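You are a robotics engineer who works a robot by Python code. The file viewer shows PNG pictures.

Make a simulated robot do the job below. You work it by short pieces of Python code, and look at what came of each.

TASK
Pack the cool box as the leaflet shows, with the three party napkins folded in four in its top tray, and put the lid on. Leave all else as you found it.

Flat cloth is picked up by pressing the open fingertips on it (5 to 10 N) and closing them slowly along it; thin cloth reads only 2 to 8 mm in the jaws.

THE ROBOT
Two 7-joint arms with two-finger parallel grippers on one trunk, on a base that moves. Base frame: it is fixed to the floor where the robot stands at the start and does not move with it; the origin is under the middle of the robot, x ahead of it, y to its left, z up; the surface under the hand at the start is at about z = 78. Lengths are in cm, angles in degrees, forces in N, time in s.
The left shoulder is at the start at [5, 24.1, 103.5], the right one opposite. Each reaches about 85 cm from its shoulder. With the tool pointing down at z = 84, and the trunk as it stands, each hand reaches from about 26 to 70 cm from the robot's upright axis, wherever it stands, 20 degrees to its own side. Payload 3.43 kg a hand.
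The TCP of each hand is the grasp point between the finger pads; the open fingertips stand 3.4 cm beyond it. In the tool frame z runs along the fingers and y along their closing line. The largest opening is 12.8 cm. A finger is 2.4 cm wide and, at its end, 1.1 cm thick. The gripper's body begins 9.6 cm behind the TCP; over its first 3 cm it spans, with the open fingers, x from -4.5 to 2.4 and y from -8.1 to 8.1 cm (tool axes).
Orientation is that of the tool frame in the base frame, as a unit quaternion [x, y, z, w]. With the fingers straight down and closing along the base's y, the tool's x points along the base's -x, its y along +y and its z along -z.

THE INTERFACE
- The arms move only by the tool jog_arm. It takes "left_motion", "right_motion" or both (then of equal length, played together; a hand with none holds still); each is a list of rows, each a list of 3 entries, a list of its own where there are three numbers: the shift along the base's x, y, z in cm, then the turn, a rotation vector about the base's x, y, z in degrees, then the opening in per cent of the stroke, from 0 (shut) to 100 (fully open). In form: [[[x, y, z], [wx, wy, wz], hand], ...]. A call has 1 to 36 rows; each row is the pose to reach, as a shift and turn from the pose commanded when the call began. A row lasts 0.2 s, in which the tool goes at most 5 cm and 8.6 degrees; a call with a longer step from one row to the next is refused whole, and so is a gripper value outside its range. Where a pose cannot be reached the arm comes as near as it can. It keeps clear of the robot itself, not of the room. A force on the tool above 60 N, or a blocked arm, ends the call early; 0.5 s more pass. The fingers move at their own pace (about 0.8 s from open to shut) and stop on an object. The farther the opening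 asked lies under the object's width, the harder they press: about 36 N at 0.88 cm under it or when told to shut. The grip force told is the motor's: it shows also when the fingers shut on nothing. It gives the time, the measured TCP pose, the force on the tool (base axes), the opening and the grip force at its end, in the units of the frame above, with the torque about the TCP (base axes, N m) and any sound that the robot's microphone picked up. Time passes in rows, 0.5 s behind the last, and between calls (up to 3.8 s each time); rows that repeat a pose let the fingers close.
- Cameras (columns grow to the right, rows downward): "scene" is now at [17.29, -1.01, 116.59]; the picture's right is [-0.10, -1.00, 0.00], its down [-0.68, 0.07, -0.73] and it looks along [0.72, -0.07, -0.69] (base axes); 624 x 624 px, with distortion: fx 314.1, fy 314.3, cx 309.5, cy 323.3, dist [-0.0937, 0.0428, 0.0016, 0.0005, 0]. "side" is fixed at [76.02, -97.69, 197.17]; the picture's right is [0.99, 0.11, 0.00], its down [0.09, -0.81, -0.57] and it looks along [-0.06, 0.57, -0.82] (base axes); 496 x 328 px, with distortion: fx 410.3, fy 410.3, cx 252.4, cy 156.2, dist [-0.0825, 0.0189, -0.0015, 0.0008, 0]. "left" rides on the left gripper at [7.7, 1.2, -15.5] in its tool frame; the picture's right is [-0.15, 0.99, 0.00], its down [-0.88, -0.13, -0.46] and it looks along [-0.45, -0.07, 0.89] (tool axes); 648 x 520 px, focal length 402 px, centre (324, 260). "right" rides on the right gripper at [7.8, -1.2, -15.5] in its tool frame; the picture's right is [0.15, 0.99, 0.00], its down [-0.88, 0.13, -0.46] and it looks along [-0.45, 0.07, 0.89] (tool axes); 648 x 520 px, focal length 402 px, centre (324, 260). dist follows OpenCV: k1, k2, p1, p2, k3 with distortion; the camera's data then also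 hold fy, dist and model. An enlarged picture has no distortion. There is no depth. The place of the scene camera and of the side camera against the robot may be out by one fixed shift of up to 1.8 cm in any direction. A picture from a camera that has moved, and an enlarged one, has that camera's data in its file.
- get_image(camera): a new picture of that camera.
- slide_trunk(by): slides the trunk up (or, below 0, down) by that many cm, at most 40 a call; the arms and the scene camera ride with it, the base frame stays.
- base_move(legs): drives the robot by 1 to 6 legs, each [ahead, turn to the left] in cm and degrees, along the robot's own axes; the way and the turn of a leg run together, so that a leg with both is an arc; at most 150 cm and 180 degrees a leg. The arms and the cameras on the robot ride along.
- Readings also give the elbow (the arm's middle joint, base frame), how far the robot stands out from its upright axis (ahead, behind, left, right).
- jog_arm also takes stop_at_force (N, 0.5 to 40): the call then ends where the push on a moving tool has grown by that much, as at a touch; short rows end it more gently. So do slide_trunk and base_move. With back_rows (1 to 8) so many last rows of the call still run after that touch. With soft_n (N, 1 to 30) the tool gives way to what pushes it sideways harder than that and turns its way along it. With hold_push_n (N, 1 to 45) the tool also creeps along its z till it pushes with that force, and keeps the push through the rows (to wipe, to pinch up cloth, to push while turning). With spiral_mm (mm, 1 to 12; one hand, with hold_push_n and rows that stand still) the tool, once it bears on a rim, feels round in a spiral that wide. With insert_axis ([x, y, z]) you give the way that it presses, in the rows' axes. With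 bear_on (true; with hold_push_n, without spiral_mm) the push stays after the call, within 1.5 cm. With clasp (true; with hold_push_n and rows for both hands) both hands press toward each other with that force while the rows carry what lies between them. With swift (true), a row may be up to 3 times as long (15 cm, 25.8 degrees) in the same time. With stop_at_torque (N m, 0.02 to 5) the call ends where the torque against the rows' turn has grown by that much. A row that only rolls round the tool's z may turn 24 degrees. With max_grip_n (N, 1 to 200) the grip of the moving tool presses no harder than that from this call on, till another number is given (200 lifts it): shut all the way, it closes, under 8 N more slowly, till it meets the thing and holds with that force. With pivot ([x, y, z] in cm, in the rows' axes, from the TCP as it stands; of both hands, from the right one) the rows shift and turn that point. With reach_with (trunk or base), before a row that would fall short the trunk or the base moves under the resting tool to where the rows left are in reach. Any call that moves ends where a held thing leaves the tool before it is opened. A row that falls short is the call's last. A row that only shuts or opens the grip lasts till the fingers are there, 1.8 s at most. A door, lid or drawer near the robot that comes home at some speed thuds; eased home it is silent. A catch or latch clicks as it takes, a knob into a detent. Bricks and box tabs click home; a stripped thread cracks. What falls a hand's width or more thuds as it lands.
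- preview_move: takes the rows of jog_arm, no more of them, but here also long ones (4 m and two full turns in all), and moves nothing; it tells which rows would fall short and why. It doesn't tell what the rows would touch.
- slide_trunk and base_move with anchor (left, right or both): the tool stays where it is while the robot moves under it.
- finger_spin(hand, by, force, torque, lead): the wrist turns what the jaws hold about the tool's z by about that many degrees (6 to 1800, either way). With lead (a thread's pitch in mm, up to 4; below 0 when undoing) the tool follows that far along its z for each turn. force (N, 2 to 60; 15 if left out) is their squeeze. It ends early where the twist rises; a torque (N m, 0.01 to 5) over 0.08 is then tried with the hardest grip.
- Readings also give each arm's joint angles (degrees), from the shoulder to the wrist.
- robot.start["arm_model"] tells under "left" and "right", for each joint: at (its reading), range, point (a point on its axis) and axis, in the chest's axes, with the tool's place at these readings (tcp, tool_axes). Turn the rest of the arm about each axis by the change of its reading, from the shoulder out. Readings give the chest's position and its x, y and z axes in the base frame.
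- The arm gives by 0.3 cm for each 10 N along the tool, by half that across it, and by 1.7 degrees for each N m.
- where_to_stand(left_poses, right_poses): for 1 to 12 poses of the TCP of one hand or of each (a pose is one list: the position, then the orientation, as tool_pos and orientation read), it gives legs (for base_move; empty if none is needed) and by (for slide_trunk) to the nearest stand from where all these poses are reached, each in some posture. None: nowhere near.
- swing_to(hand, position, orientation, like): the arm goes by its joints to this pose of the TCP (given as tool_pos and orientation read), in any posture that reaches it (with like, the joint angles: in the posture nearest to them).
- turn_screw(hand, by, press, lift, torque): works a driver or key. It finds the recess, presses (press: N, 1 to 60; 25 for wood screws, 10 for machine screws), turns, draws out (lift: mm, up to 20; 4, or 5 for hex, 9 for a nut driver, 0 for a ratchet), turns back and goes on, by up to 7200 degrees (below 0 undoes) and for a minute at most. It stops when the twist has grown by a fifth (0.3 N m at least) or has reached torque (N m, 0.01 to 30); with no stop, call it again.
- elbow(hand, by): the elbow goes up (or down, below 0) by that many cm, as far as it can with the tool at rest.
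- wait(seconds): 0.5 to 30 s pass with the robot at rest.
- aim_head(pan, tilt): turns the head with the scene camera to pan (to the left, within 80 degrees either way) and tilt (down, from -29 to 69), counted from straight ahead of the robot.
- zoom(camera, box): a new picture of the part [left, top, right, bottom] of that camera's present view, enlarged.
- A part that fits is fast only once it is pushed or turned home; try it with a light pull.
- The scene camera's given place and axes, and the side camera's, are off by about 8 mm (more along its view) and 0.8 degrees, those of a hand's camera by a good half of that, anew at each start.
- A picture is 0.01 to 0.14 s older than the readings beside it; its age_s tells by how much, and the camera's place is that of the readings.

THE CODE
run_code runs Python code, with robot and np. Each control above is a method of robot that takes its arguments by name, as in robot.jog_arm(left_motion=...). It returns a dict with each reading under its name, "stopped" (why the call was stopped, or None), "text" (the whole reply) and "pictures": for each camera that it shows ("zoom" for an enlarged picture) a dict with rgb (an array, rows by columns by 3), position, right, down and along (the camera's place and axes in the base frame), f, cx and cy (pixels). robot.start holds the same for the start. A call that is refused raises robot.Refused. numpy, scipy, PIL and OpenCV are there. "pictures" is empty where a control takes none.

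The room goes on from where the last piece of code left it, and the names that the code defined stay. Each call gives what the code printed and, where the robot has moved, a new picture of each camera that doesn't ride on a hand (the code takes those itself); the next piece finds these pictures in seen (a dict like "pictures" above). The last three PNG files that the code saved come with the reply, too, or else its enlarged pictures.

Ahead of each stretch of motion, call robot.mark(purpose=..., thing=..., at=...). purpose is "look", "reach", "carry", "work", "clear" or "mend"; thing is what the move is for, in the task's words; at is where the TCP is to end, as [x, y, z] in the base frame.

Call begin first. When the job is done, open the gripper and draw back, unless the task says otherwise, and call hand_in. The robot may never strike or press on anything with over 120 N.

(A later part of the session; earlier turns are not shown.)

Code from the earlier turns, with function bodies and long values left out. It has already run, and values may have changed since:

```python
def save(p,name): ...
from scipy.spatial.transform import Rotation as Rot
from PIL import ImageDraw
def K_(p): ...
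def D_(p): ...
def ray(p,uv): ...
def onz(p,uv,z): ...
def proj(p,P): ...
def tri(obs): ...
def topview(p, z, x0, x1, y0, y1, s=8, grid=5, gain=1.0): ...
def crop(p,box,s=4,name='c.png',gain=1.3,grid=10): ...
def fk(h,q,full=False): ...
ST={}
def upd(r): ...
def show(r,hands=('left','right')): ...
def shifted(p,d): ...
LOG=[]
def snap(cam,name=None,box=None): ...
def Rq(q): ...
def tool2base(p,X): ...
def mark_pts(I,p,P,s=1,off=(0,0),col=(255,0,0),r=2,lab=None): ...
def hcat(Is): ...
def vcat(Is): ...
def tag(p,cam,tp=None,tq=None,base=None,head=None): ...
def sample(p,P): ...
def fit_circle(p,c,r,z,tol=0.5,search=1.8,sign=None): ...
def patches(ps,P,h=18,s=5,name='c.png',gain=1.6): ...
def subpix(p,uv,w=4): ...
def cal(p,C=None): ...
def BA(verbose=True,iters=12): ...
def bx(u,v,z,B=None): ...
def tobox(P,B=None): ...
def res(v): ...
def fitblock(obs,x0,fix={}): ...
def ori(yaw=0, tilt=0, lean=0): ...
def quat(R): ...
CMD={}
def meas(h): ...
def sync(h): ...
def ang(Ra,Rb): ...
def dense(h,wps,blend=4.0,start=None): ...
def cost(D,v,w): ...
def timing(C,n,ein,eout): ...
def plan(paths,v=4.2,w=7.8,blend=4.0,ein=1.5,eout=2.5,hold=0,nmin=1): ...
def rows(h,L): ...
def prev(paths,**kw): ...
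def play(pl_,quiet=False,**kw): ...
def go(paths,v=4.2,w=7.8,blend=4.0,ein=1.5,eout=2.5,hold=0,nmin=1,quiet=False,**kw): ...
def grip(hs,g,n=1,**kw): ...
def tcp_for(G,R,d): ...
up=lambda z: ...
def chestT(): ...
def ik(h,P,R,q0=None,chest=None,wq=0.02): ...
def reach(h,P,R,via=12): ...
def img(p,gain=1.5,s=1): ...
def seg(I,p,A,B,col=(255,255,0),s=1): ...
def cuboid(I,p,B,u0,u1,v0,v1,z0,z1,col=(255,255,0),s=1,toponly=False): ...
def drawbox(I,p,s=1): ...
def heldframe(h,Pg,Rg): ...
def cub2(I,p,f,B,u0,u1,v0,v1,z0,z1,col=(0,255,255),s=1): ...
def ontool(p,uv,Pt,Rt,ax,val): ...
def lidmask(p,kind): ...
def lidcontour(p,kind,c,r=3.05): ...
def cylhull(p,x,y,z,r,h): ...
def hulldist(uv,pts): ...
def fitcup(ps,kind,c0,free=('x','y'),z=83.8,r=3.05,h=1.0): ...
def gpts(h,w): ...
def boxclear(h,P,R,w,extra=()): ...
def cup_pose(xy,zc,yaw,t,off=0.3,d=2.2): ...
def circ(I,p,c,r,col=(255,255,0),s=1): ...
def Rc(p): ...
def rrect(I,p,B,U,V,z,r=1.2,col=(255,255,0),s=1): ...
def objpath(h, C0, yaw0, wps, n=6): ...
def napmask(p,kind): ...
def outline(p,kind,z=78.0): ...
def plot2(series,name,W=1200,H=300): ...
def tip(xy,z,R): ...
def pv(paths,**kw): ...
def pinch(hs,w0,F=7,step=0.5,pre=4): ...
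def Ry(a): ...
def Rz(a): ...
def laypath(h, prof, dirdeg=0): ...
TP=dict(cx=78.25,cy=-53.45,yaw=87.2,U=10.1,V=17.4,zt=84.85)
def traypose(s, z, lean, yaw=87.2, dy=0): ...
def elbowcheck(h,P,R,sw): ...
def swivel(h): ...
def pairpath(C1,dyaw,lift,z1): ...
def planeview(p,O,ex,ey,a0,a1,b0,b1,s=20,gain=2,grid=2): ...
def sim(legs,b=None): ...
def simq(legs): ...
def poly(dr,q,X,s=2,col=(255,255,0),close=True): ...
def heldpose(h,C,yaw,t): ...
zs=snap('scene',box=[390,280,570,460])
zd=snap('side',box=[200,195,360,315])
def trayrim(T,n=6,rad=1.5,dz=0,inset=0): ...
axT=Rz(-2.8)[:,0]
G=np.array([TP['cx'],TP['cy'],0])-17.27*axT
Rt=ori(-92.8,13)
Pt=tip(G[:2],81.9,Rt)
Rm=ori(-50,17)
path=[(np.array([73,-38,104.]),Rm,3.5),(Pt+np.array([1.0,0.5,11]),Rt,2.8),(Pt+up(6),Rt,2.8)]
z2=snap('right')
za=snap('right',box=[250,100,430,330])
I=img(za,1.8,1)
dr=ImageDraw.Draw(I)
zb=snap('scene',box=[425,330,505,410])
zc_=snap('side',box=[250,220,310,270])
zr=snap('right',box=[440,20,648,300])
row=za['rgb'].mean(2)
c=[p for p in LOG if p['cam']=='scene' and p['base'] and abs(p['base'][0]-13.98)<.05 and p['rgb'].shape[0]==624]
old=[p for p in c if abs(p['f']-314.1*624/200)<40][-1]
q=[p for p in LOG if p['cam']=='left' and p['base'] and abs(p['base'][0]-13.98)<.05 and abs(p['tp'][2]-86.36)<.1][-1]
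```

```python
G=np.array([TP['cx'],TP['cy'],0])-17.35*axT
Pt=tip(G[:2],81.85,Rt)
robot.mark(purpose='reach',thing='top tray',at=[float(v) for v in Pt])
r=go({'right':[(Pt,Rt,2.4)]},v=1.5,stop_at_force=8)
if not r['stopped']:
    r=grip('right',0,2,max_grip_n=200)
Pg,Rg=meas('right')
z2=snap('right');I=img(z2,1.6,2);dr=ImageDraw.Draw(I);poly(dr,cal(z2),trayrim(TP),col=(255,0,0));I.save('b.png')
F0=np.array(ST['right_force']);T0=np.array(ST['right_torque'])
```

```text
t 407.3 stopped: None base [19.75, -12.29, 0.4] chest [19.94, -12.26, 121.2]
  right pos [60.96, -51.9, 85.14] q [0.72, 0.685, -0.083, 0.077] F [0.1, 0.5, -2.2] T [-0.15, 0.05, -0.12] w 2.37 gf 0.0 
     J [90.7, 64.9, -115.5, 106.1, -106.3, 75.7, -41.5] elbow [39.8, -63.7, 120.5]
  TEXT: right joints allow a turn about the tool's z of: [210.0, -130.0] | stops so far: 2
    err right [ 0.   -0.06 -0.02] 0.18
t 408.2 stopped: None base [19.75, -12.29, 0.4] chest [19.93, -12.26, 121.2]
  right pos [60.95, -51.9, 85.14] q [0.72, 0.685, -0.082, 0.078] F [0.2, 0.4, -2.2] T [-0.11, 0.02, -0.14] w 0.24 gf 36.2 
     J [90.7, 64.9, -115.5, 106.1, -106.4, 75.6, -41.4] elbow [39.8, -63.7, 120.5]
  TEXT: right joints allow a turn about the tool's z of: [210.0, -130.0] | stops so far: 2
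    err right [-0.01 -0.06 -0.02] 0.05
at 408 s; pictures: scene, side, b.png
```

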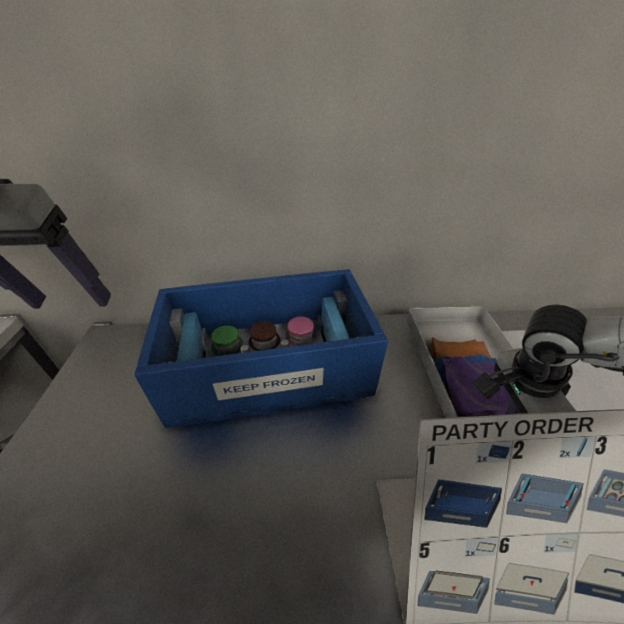

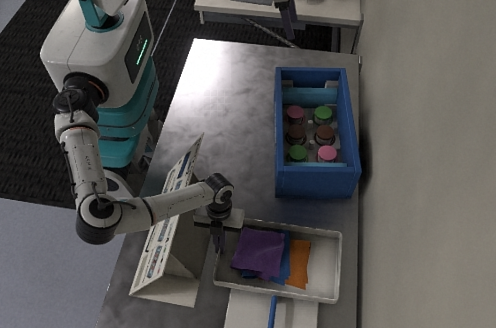

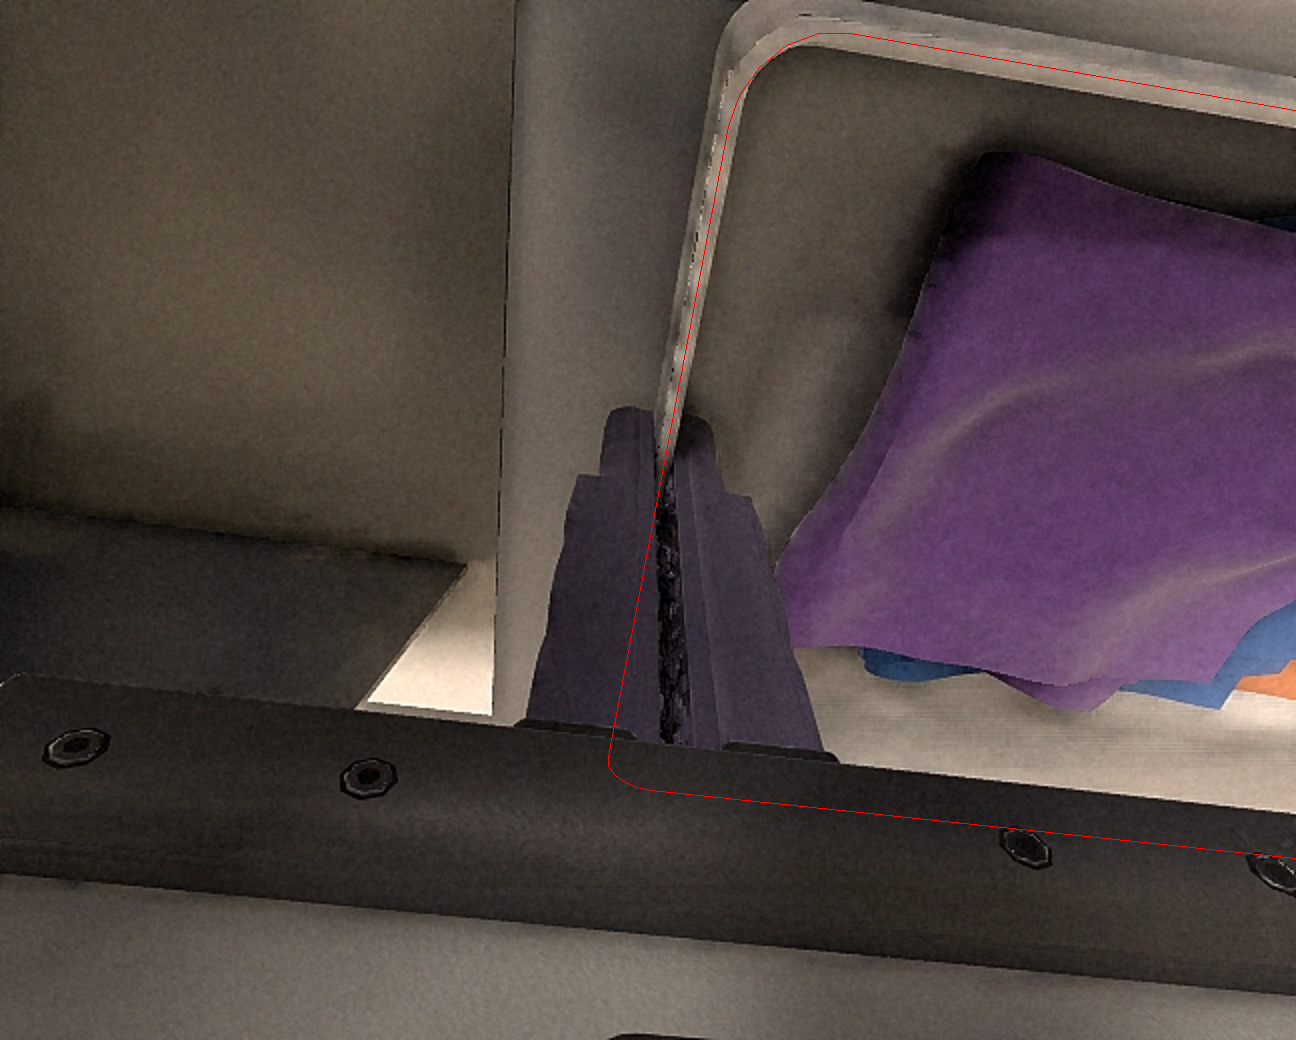

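```python
robot.mark(purpose='carry',thing='top tray',at=[87.0,-25.5,93.5])
r=go({'right':[(Pt+up(8),)]},v=1.8)
print('dF',np.array(ST['right_force'])-F0,'dT',np.array(ST['right_torque'])-T0)
TP2=dict(TP,V=17.5)
f=heldframe('right',Pg,Rg)
zs=snap('scene',box=[390,230,600,440]);zd=snap('side',box=[200,185,360,305])
out=[]
for p in(zs,zd):
    I=img(p,1.5,2);dr=ImageDraw.Draw(I);poly(dr,cal(p),[f(x) for x in trayrim(TP2)],col=(255,0,0));out.append(I)
out[0].save('a.png');out[1].save('b.png')
```

```text
t 409.9 stopped: None base [19.75, -12.29, 0.4] chest [19.95, -12.28, 121.2]
  right pos [60.94, -51.91, 93.14] q [0.719, 0.685, -0.085, 0.074] F [0.6, 0.5, -1.9] T [-0.01, 0.59, -0.23] w 0.24 gf 35.1 
     J [98.6, 68.5, -109.8, 110.2, -100.0, 87.4, -44.7] elbow [38.1, -64.5, 122.5]
  TEXT: right joints allow a turn about the tool's z of: [210.0, -120.0] | stops so far: 2
    err right [-0.02 -0.07 -0.02] 0.58
dF [0.4 0.1 0.3] dT [ 0.1   0.57 -0.09]
at 410 s; pictures: scene, side, a.png, b.png
```

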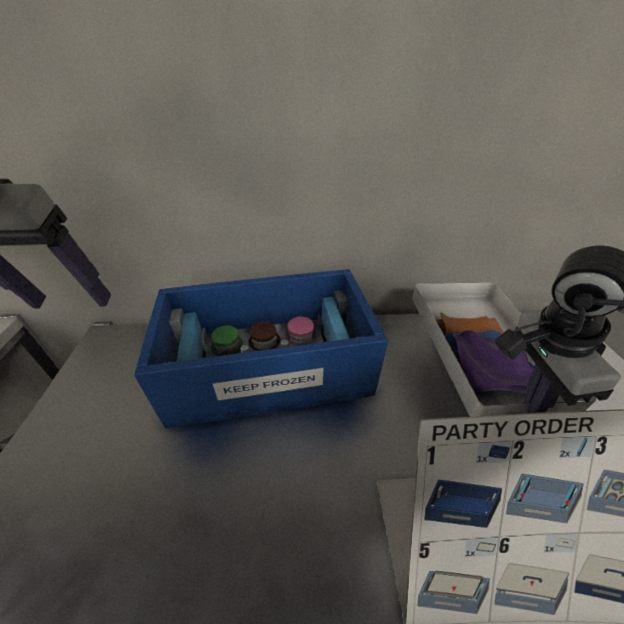

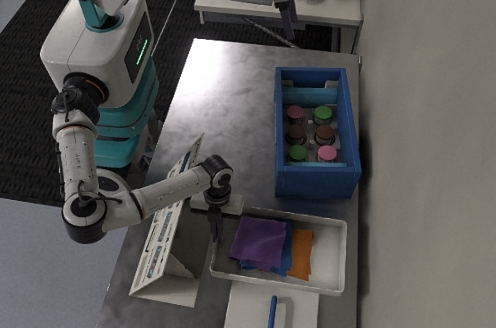

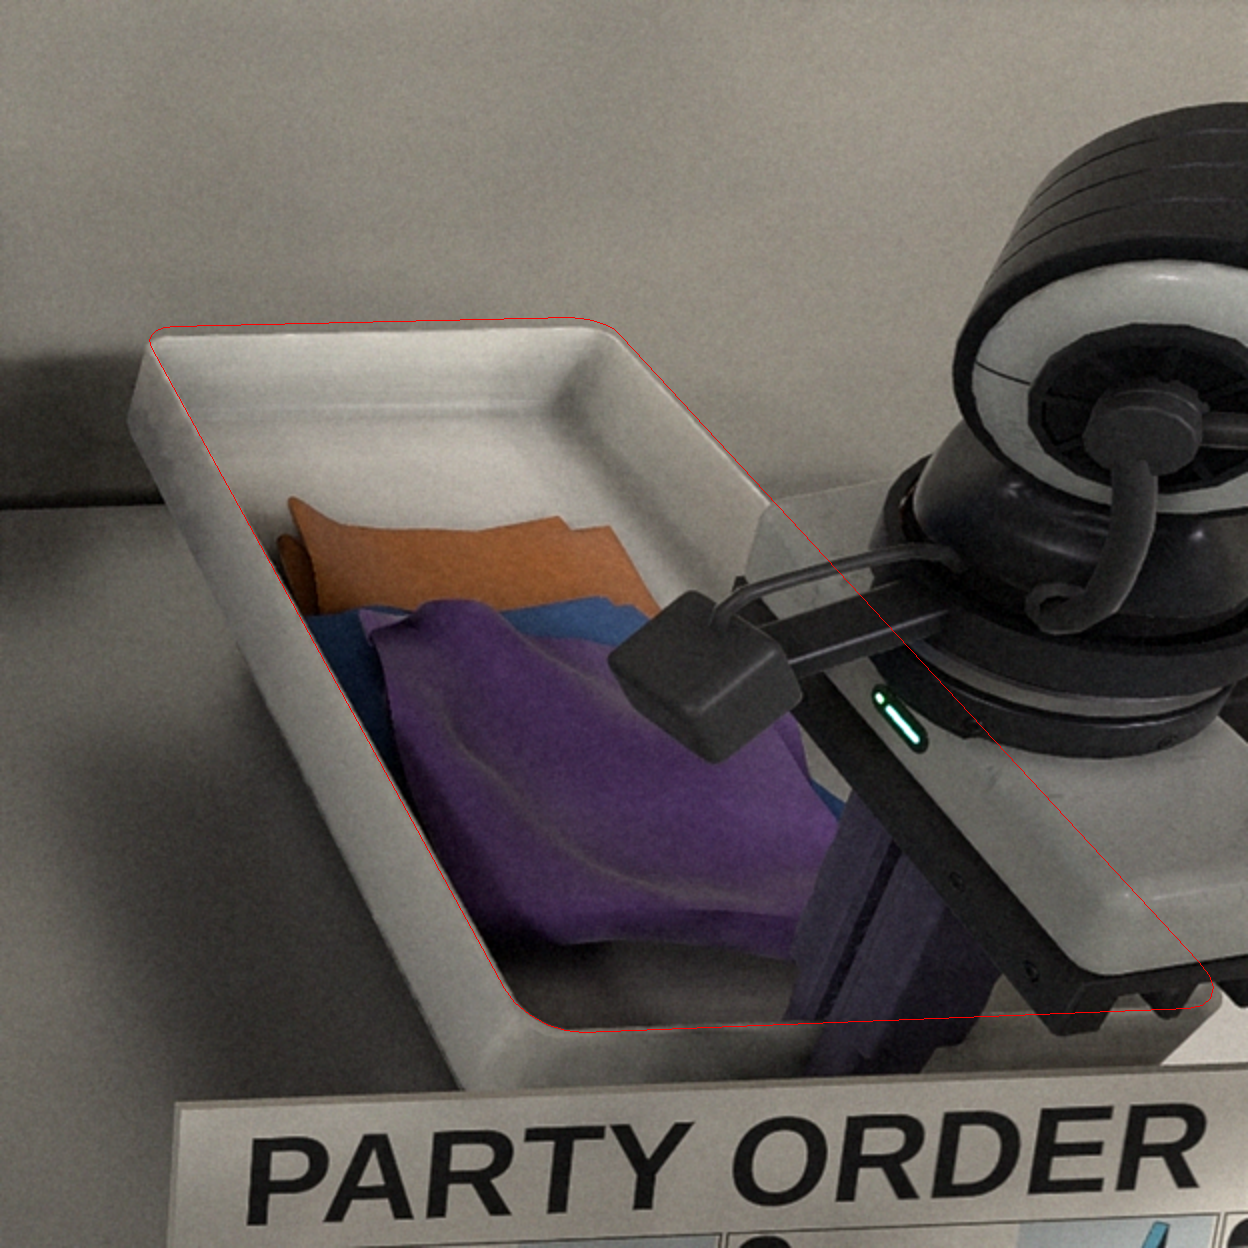

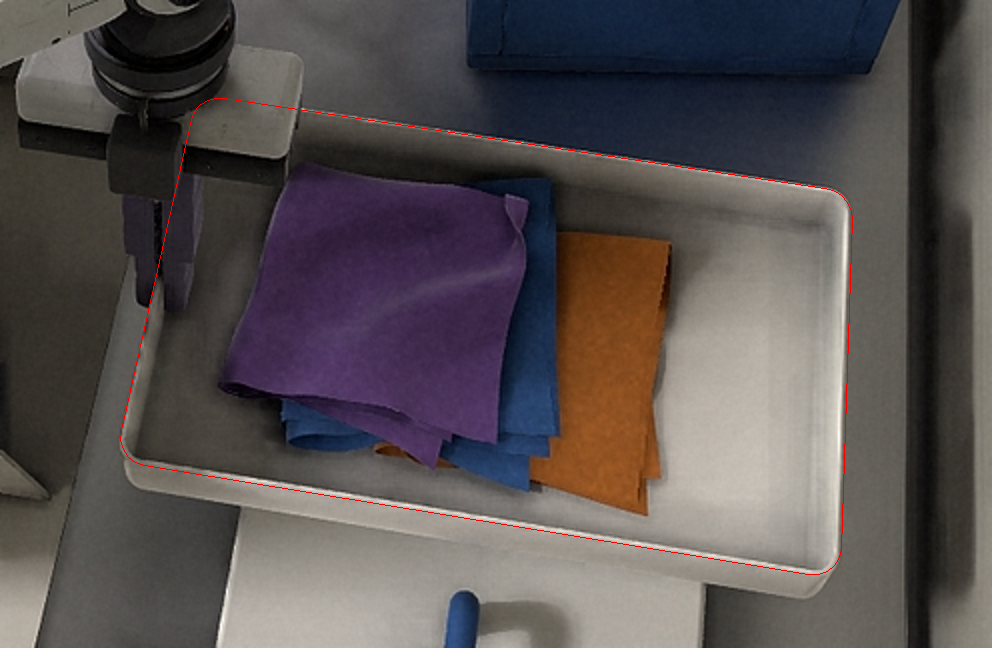

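```python
C0=np.array([78.25,-53.46,88.5])
wps=[((77.4,-51,98.3),6),((77.3,-39,99),45),((80.5,-21,99),80),((85.86,-8.3,98),95.35),((85.86,-8.3,96.3),95.35)]
path=objpath('right',C0,-2.8,wps,n=3)
print(pv({'right':path}))
# clearance of the tray's corners along the way
P0,R0_,_=CMD['right'];loc=(trayrim(TP2)+up(8)-P0)@R0_
for P,R in path[::2]:
    X=loc@R.T+P;print(P.round(1),'x',X[:,0].min().round(1),X[:,0].max().round(1),'ymax',X[:,1].max().round(1),'bottom',(X[:,2].min()-4.35).round(1),elbowcheck('right',P,R,10)[:3])
```

```text
(11, 'every row is in reach')
[ 60.6 -51.9  96.4] x 60.4 95.5 ymax -42.5 bottom 91.8 ('d 37.1', 'fore', np.float64(16.5))
[ 60.1 -52.  103. ] x 59.1 95.7 ymax -39.3 bottom 98.3 ('d 36.4', 'fore', np.float64(22.2))
[ 62.2 -51.5 103.4] x 57.7 97.0 ymax -25.7 bottom 98.8 ('d 36.4', 'fore', np.float64(22.6))
[ 68.2 -47.1 103.7] x 60.9 95.8 ymax -13.4 bottom 99.0 ('d 39.9', 'fore', np.float64(23.0))
[ 76.7 -38.  103.7] x 67.8 93.2 ymax -2.3 bottom 99.0 ('d 46.8', 'fore', np.float64(23.0))
[ 83.4 -29.9 103. ] x 73.9 94.2 ymax 5.0 bottom 98.3 ('d 53.7', 'fore', np.float64(21.9))
[ 86.7 -25.6 102.1] x 74.3 97.4 ymax 9.9 bottom 97.4 ('d 57.5', 'fore', np.float64(20.9))
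[ 86.7 -25.6 101. ] x 74.3 97.4 ymax 9.9 bottom 96.3 ('d 57.4', 'fore', np.float64(20.3))
at 410 s; pictures: scene, side
```

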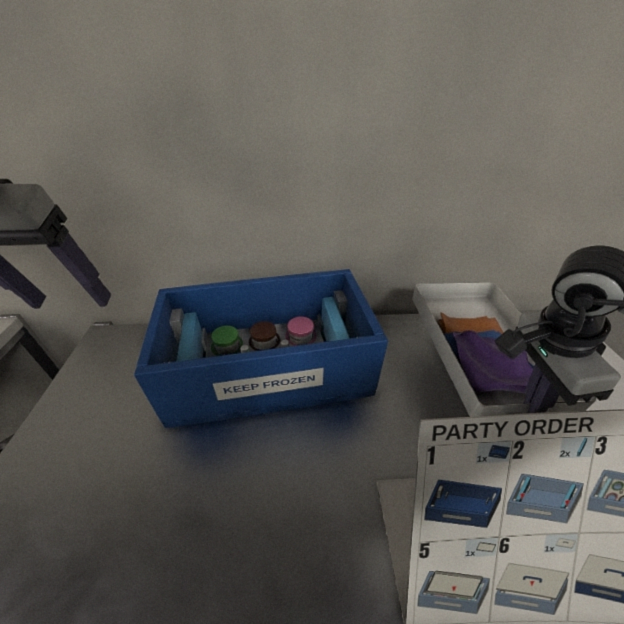

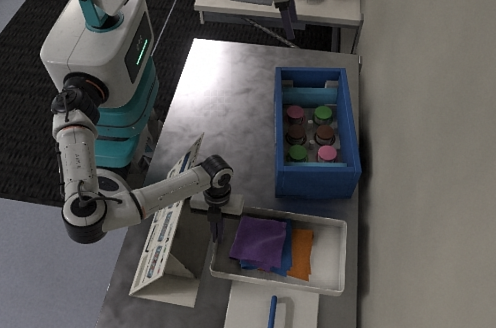

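```python
uB=Rz(5.35)[:,0];vB=Rz(5.35)[:,1]
path2=[]
for i,(P,R) in enumerate(path):
    k=min(1,i/9);path2.append((P,R@Rot.from_rotvec(np.radians(0.8*k)*(path[-1][1].T@uB)).as_matrix()))
robot.mark(purpose='carry',thing='top tray',at=[float(v) for v in path[-1][0]-up(7.4)])
r=go({'right':path2},v=2.8,w=4.5,blend=3,ein=2.5,eout=3)
def trayviews(T=TP2):
    f=heldframe('right',Pg,Rg);X=np.array([f(x) for x in trayrim(T)]);Y=np.array([tobox(x) for x in X])
    print('model: u',Y[:,0].min().round(2),Y[:,0].max().round(2),'v',Y[:,1].min().round(2),Y[:,1].max().round(2),'z',Y[:,2].min().round(2),Y[:,2].max().round(2))
    print('corners',Y[[0,5,6,11,12,17,18,23]].round(2).tolist())
    ps=[snap('scene',box=[120,190,400,470]),snap('side',box=[255,45,385,205]),snap('left',box=[0,0,400,380])]
    for p,n in zip(ps,'abc'):
        I=img(p,1.5,2);dr=ImageDraw.Draw(I);poly(dr,cal(p),X,col=(255,0,0))
        poly(dr,cal(p),[bx(u,v,94.43) for u,v in[(-10.45,-20),(-10.45,20),(10.45,20),(10.45,-20)]]);I.save(n+'.png')
    return ps,X
tv,X=trayviews()
```

```text
t 416.0 stopped: None base [19.75, -12.29, 0.4] chest [19.95, -12.29, 121.2]
  right pos [86.76, -25.73, 100.95] q [-0.046, 0.992, 0.011, 0.115] F [1.8, 0.5, -3.1] T [-0.53, 0.4, 0.07] w 0.24 gf 35.8 
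     J [96.1, 13.7, -98.2, 48.3, -87.0, 76.9, -150.3] elbow [55.4, -41.7, 124.2]
  TEXT: right joints allow a turn about the tool's z of: [320.0, -20.0] | stops so far: 2
    err right [ 0.05 -0.08 -0.01] 0.3
model: u -10.18 10.07 v -17.63 17.39 z 100.62 101.1
corners [[-10.13, -16.13, 100.63], [-8.63, -17.63, 100.62], [8.57, -17.61, 100.7], [10.07, -16.1, 100.72], [10.02, 15.89, 101.09], [8.52, 17.39, 101.1], [-8.68, 17.37, 101.02], [-10.18, 15.86, 100.99]]
at 416 s; pictures: scene, side, a.png, b.png, c.png
```

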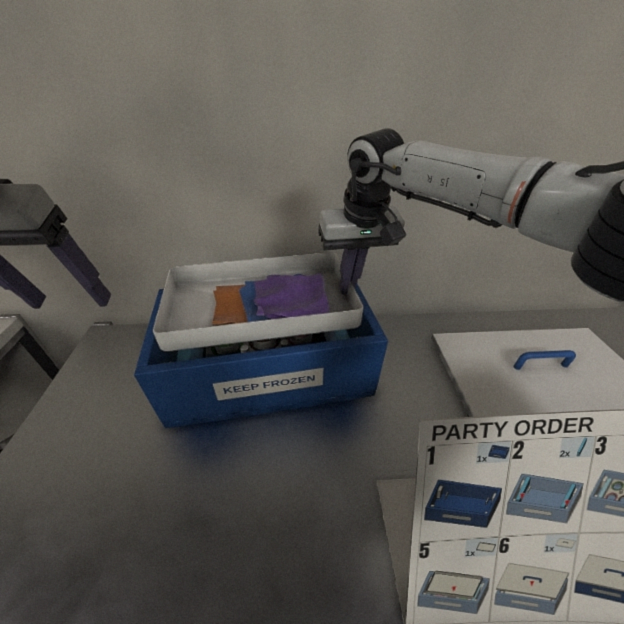

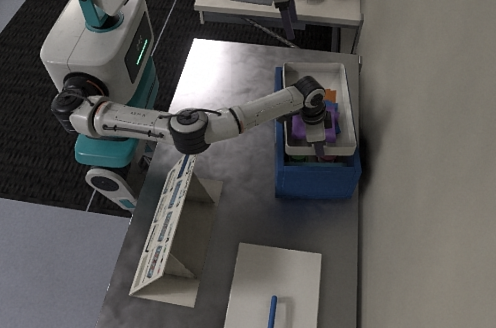

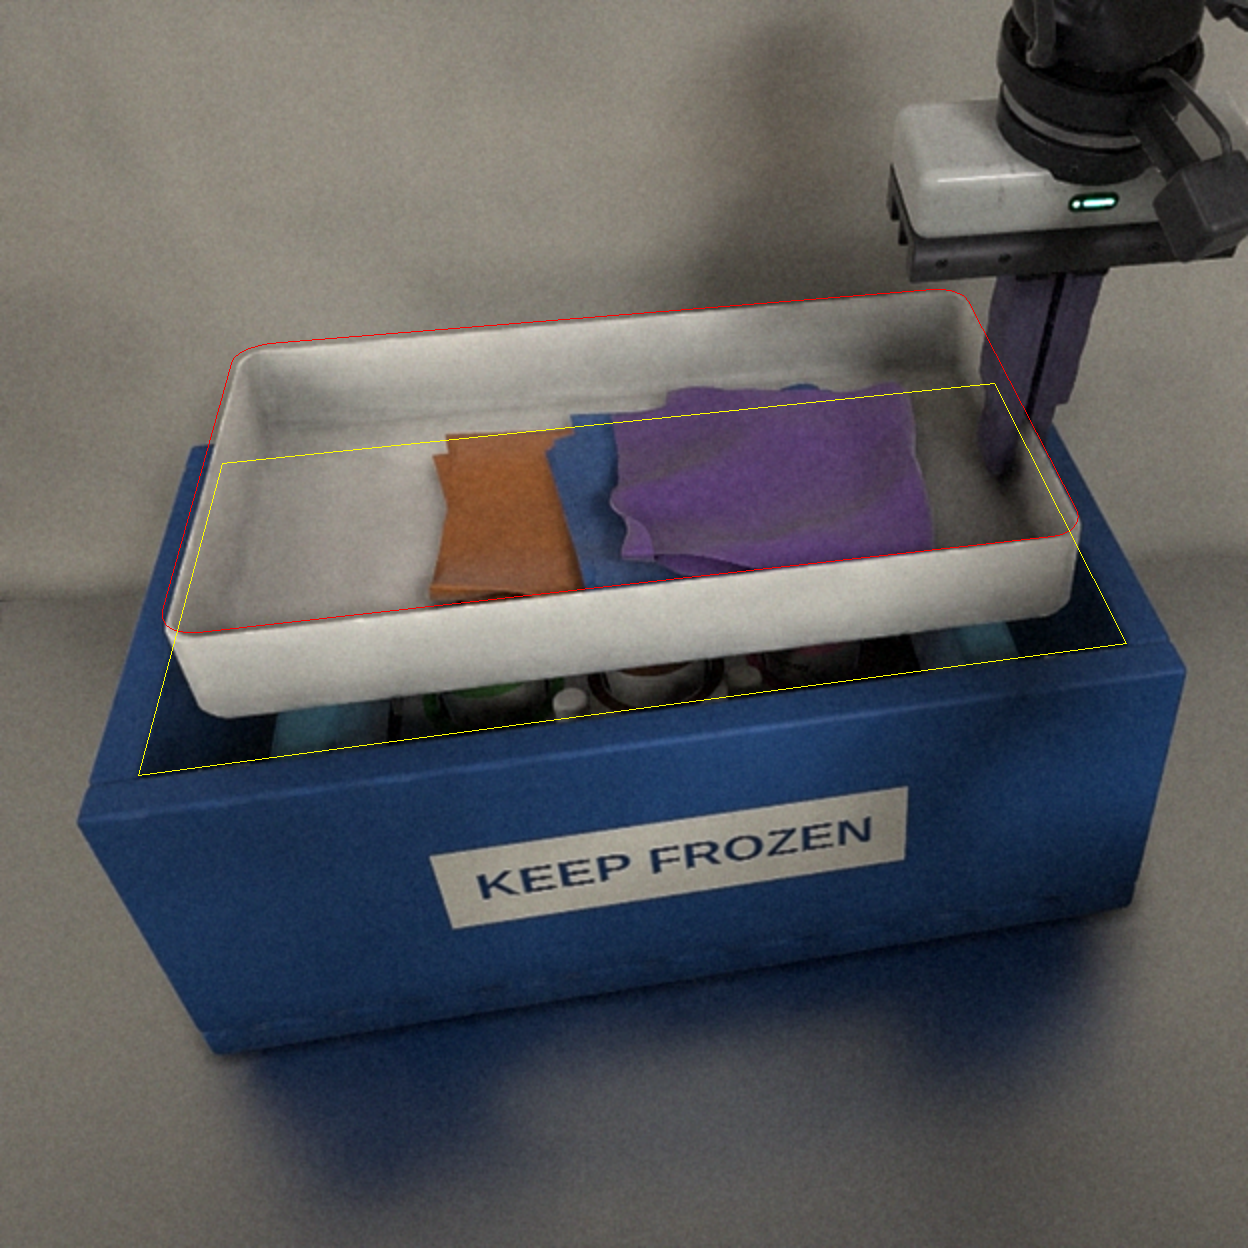

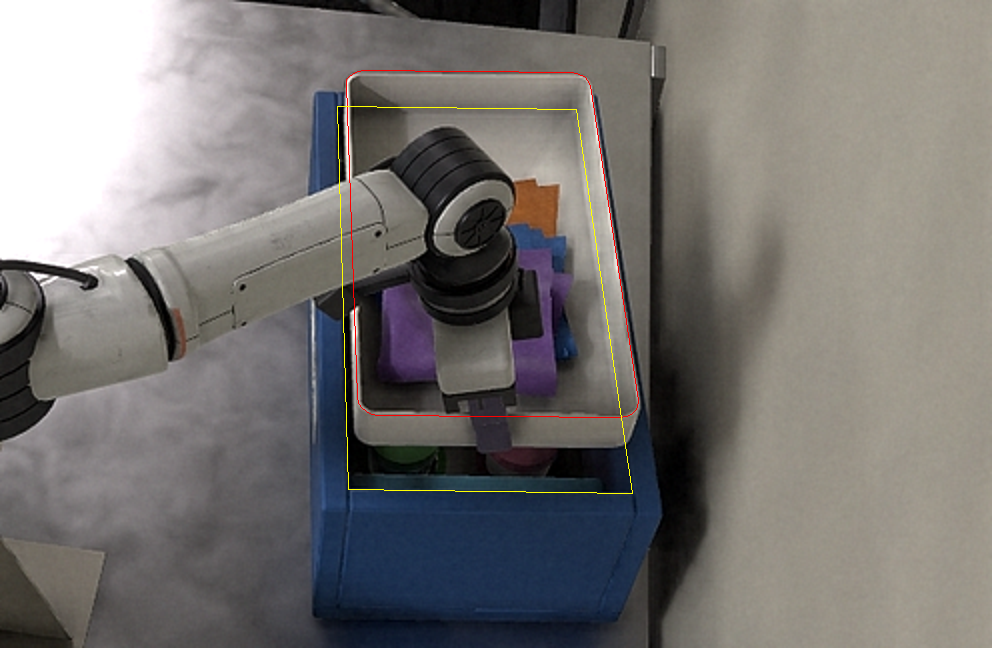

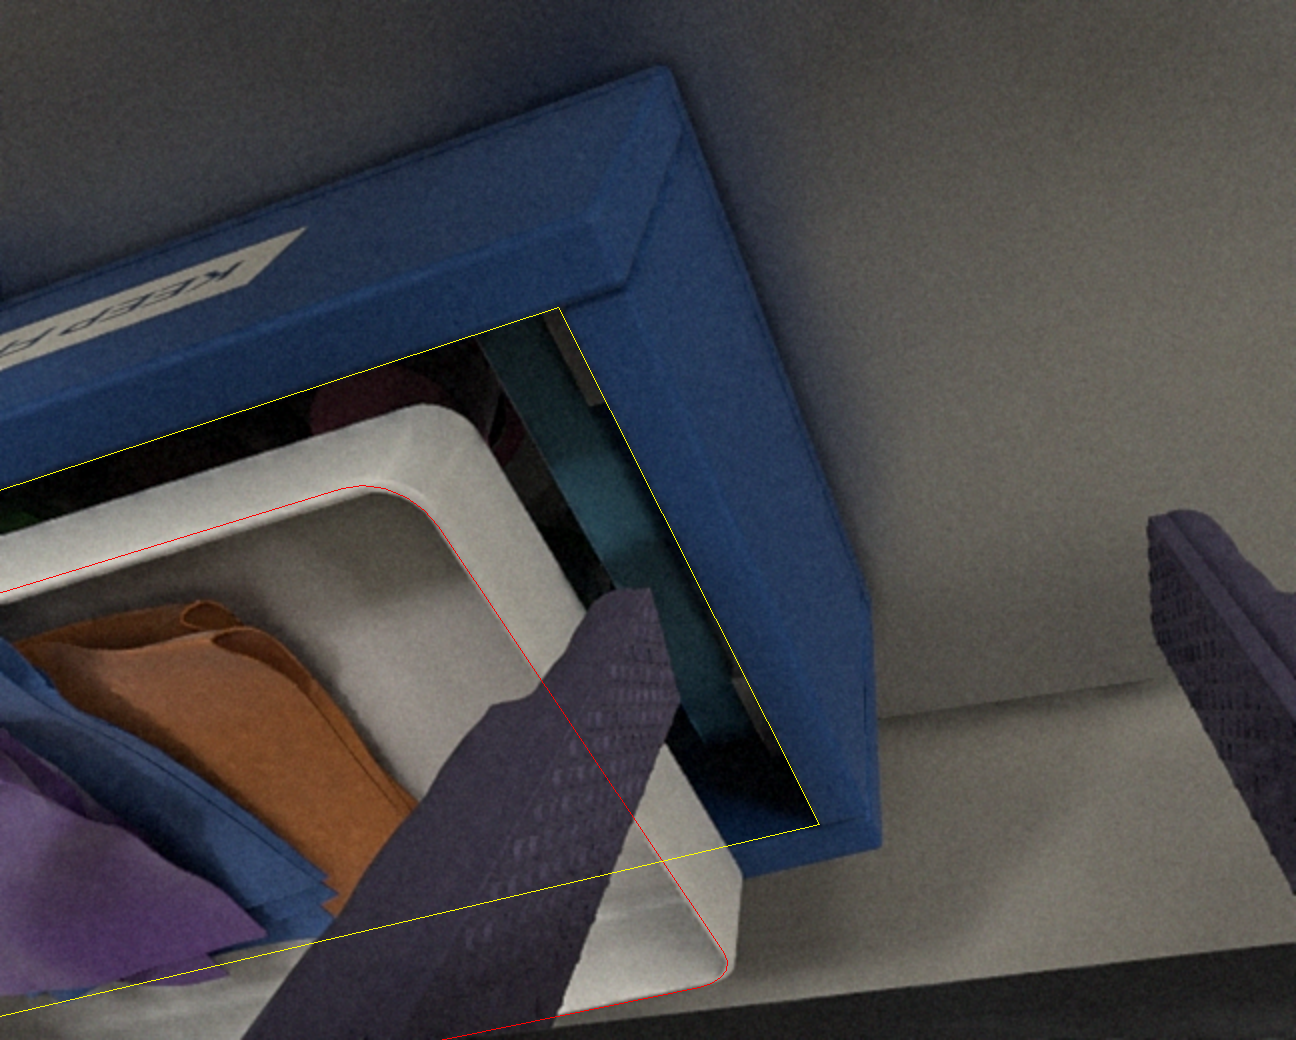

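```python
Ph=CMD['right'][0]+0.05*uB+0.1*vB
T1=np.array(ST['right_torque'])
r=go({'right':[(Ph-up(0.8),),(Ph-up(3.4),)]},v=0.6,blend=0.5,stop_at_force=6)
dT=np.array(ST['right_torque'])-T1;print('dT',dT)
tv,X=trayviews()
```

```text
t 418.7 stopped: None base [19.75, -12.29, 0.4] chest [19.96, -12.26, 121.2]
  right pos [86.74, -25.63, 97.54] q [-0.045, 0.993, 0.012, 0.113] F [1.2, -0.2, -3.1] T [-0.35, 0.2, -0.03] w 0.24 gf 36.0 
     J [93.0, 13.5, -99.0, 48.1, -88.1, 74.0, -150.0] elbow [55.6, -41.6, 122.5]
  TEXT: right joints allow a turn about the tool's z of: [320.0, -20.0] | stops so far: 2
    err right [-0.01 -0.09 -0.02] 0.08
dT [ 0.18 -0.2  -0.1 ]
model: u -10.14 10.07 v -17.52 17.48 z 97.24 97.73
corners [[-10.14, -16.02, 97.26], [-8.64, -17.52, 97.24], [8.56, -17.52, 97.25], [10.06, -16.02, 97.27], [10.07, 15.97, 97.71], [8.57, 17.48, 97.73], [-8.63, 17.48, 97.72], [-10.13, 15.98, 97.7]]
at 419 s; pictures: scene, side, a.png, b.png, c.png
```

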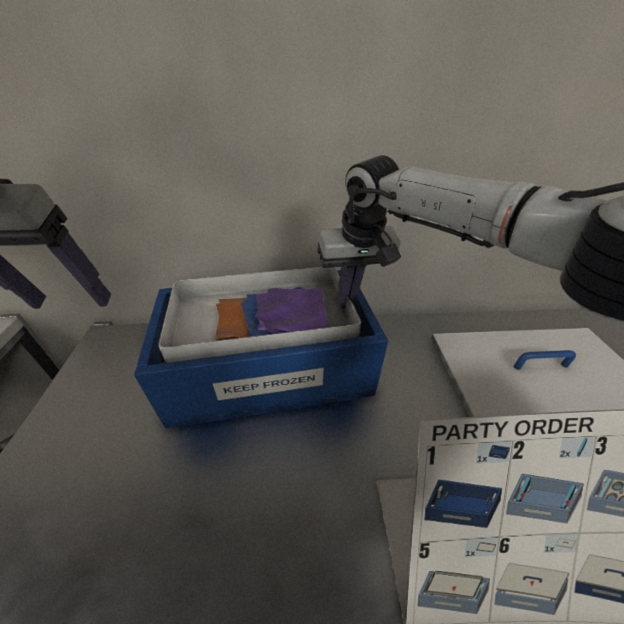

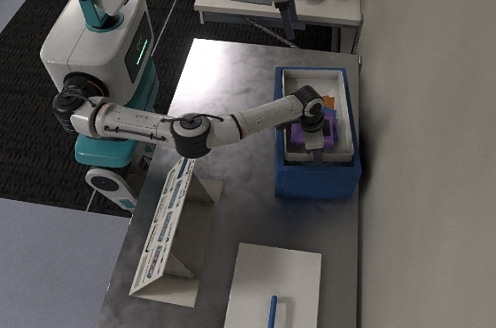

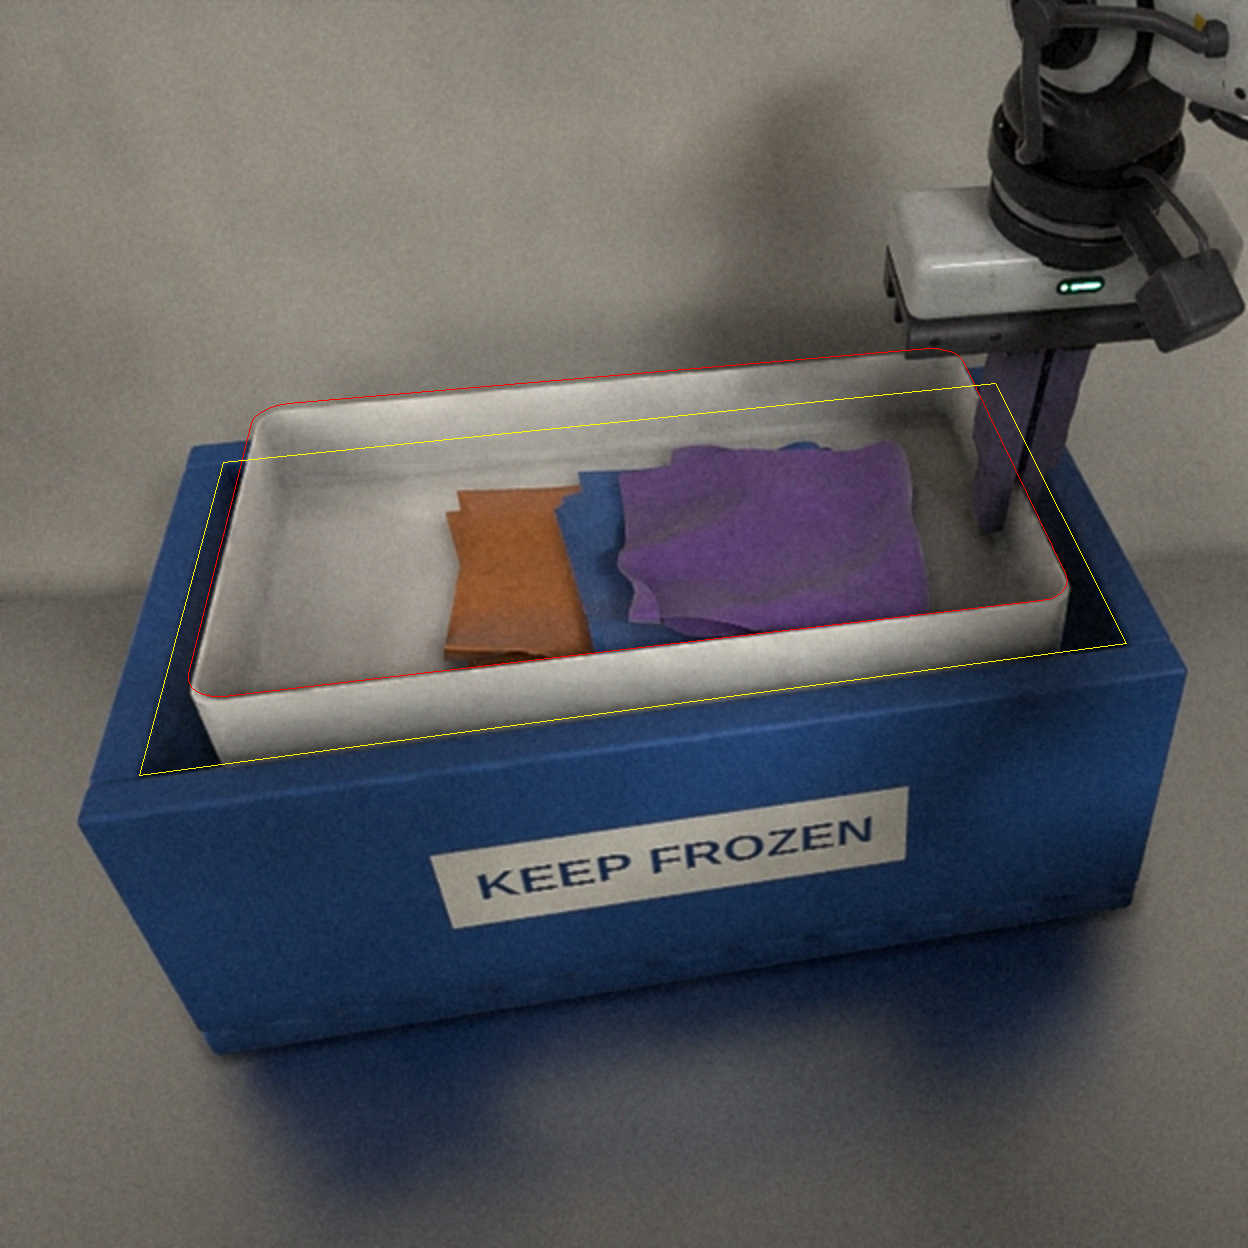

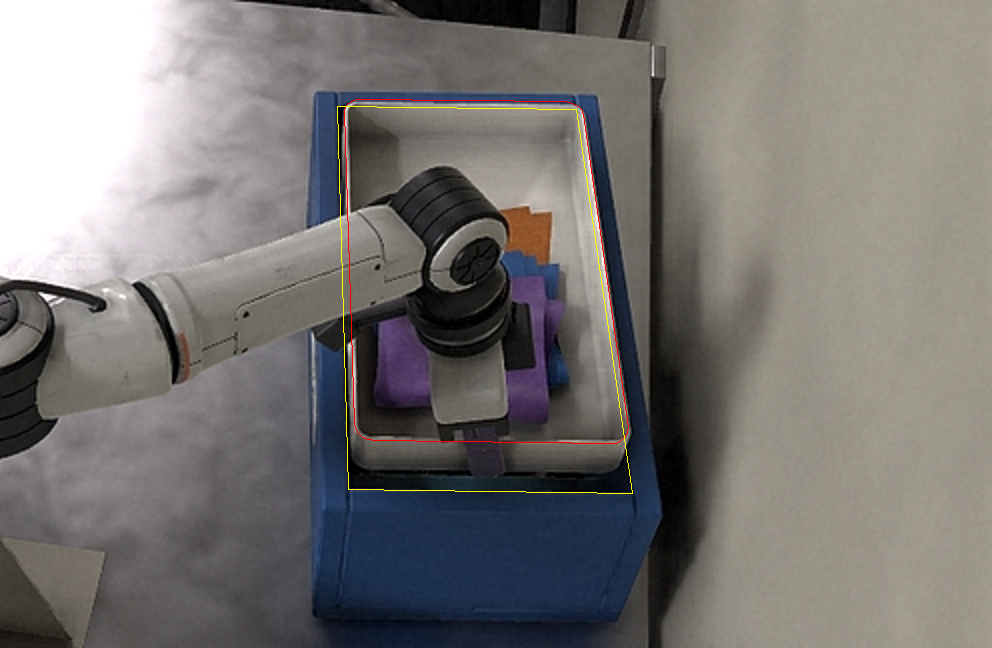

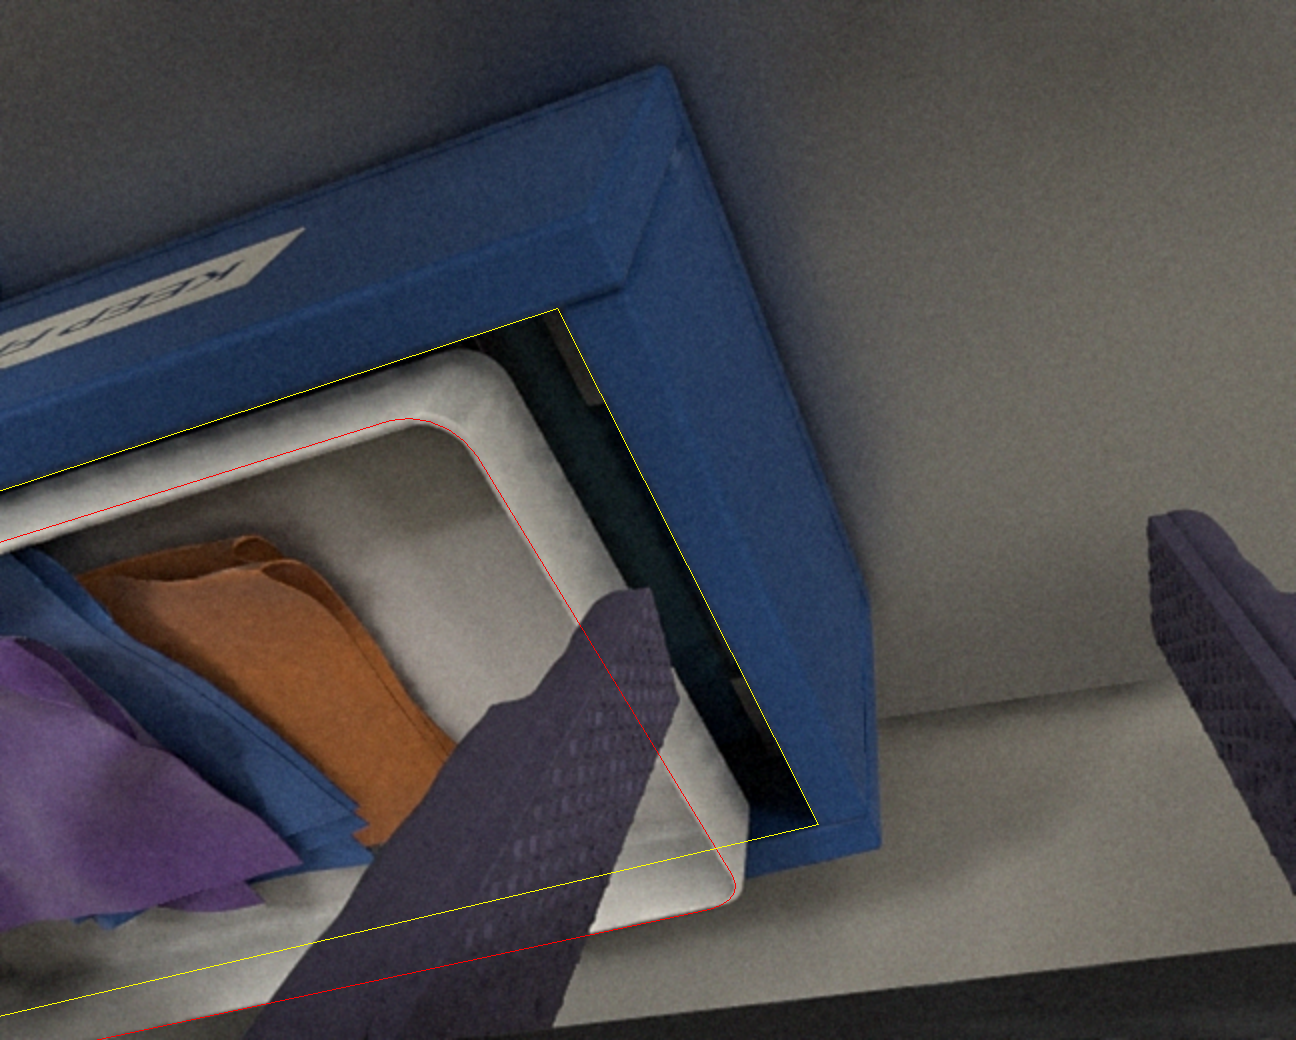

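```python
r=go({'right':[(CMD['right'][0]-up(4.2),)]},v=0.5,stop_at_force=6)
print('dT',np.array(ST['right_torque'])-T1)
tv,X=trayviews()
```

```text
t 421.1 stopped: None base [19.76, -12.29, 0.4] chest [19.93, -12.25, 121.21]
  right pos [86.73, -25.58, 93.53] q [-0.045, 0.993, 0.013, 0.113] F [0.8, 1.4, 0.4] T [-0.58, 0.04, -0.06] w 0.24 gf 35.8 
     J [89.2, 12.9, -99.8, 46.9, -89.5, 70.3, -150.0] elbow [55.6, -41.3, 120.4]
  TEXT: right joints allow a turn about the tool's z of: [320.0, -20.0] | stops so far: 2
    err right [-0.02 -0.04  0.17] 0.12
dT [-0.05 -0.36 -0.13]
model: u -10.14 10.06 v -17.47 17.53 z 93.23 93.79
corners [[-10.14, -15.97, 93.26], [-8.64, -17.47, 93.23], [8.56, -17.47, 93.24], [10.06, -15.97, 93.27], [10.06, 16.03, 93.77], [8.56, 17.53, 93.79], [-8.64, 17.53, 93.78], [-10.14, 16.03, 93.76]]
at 421 s; pictures: scene, side, a.png, b.png, c.png
```

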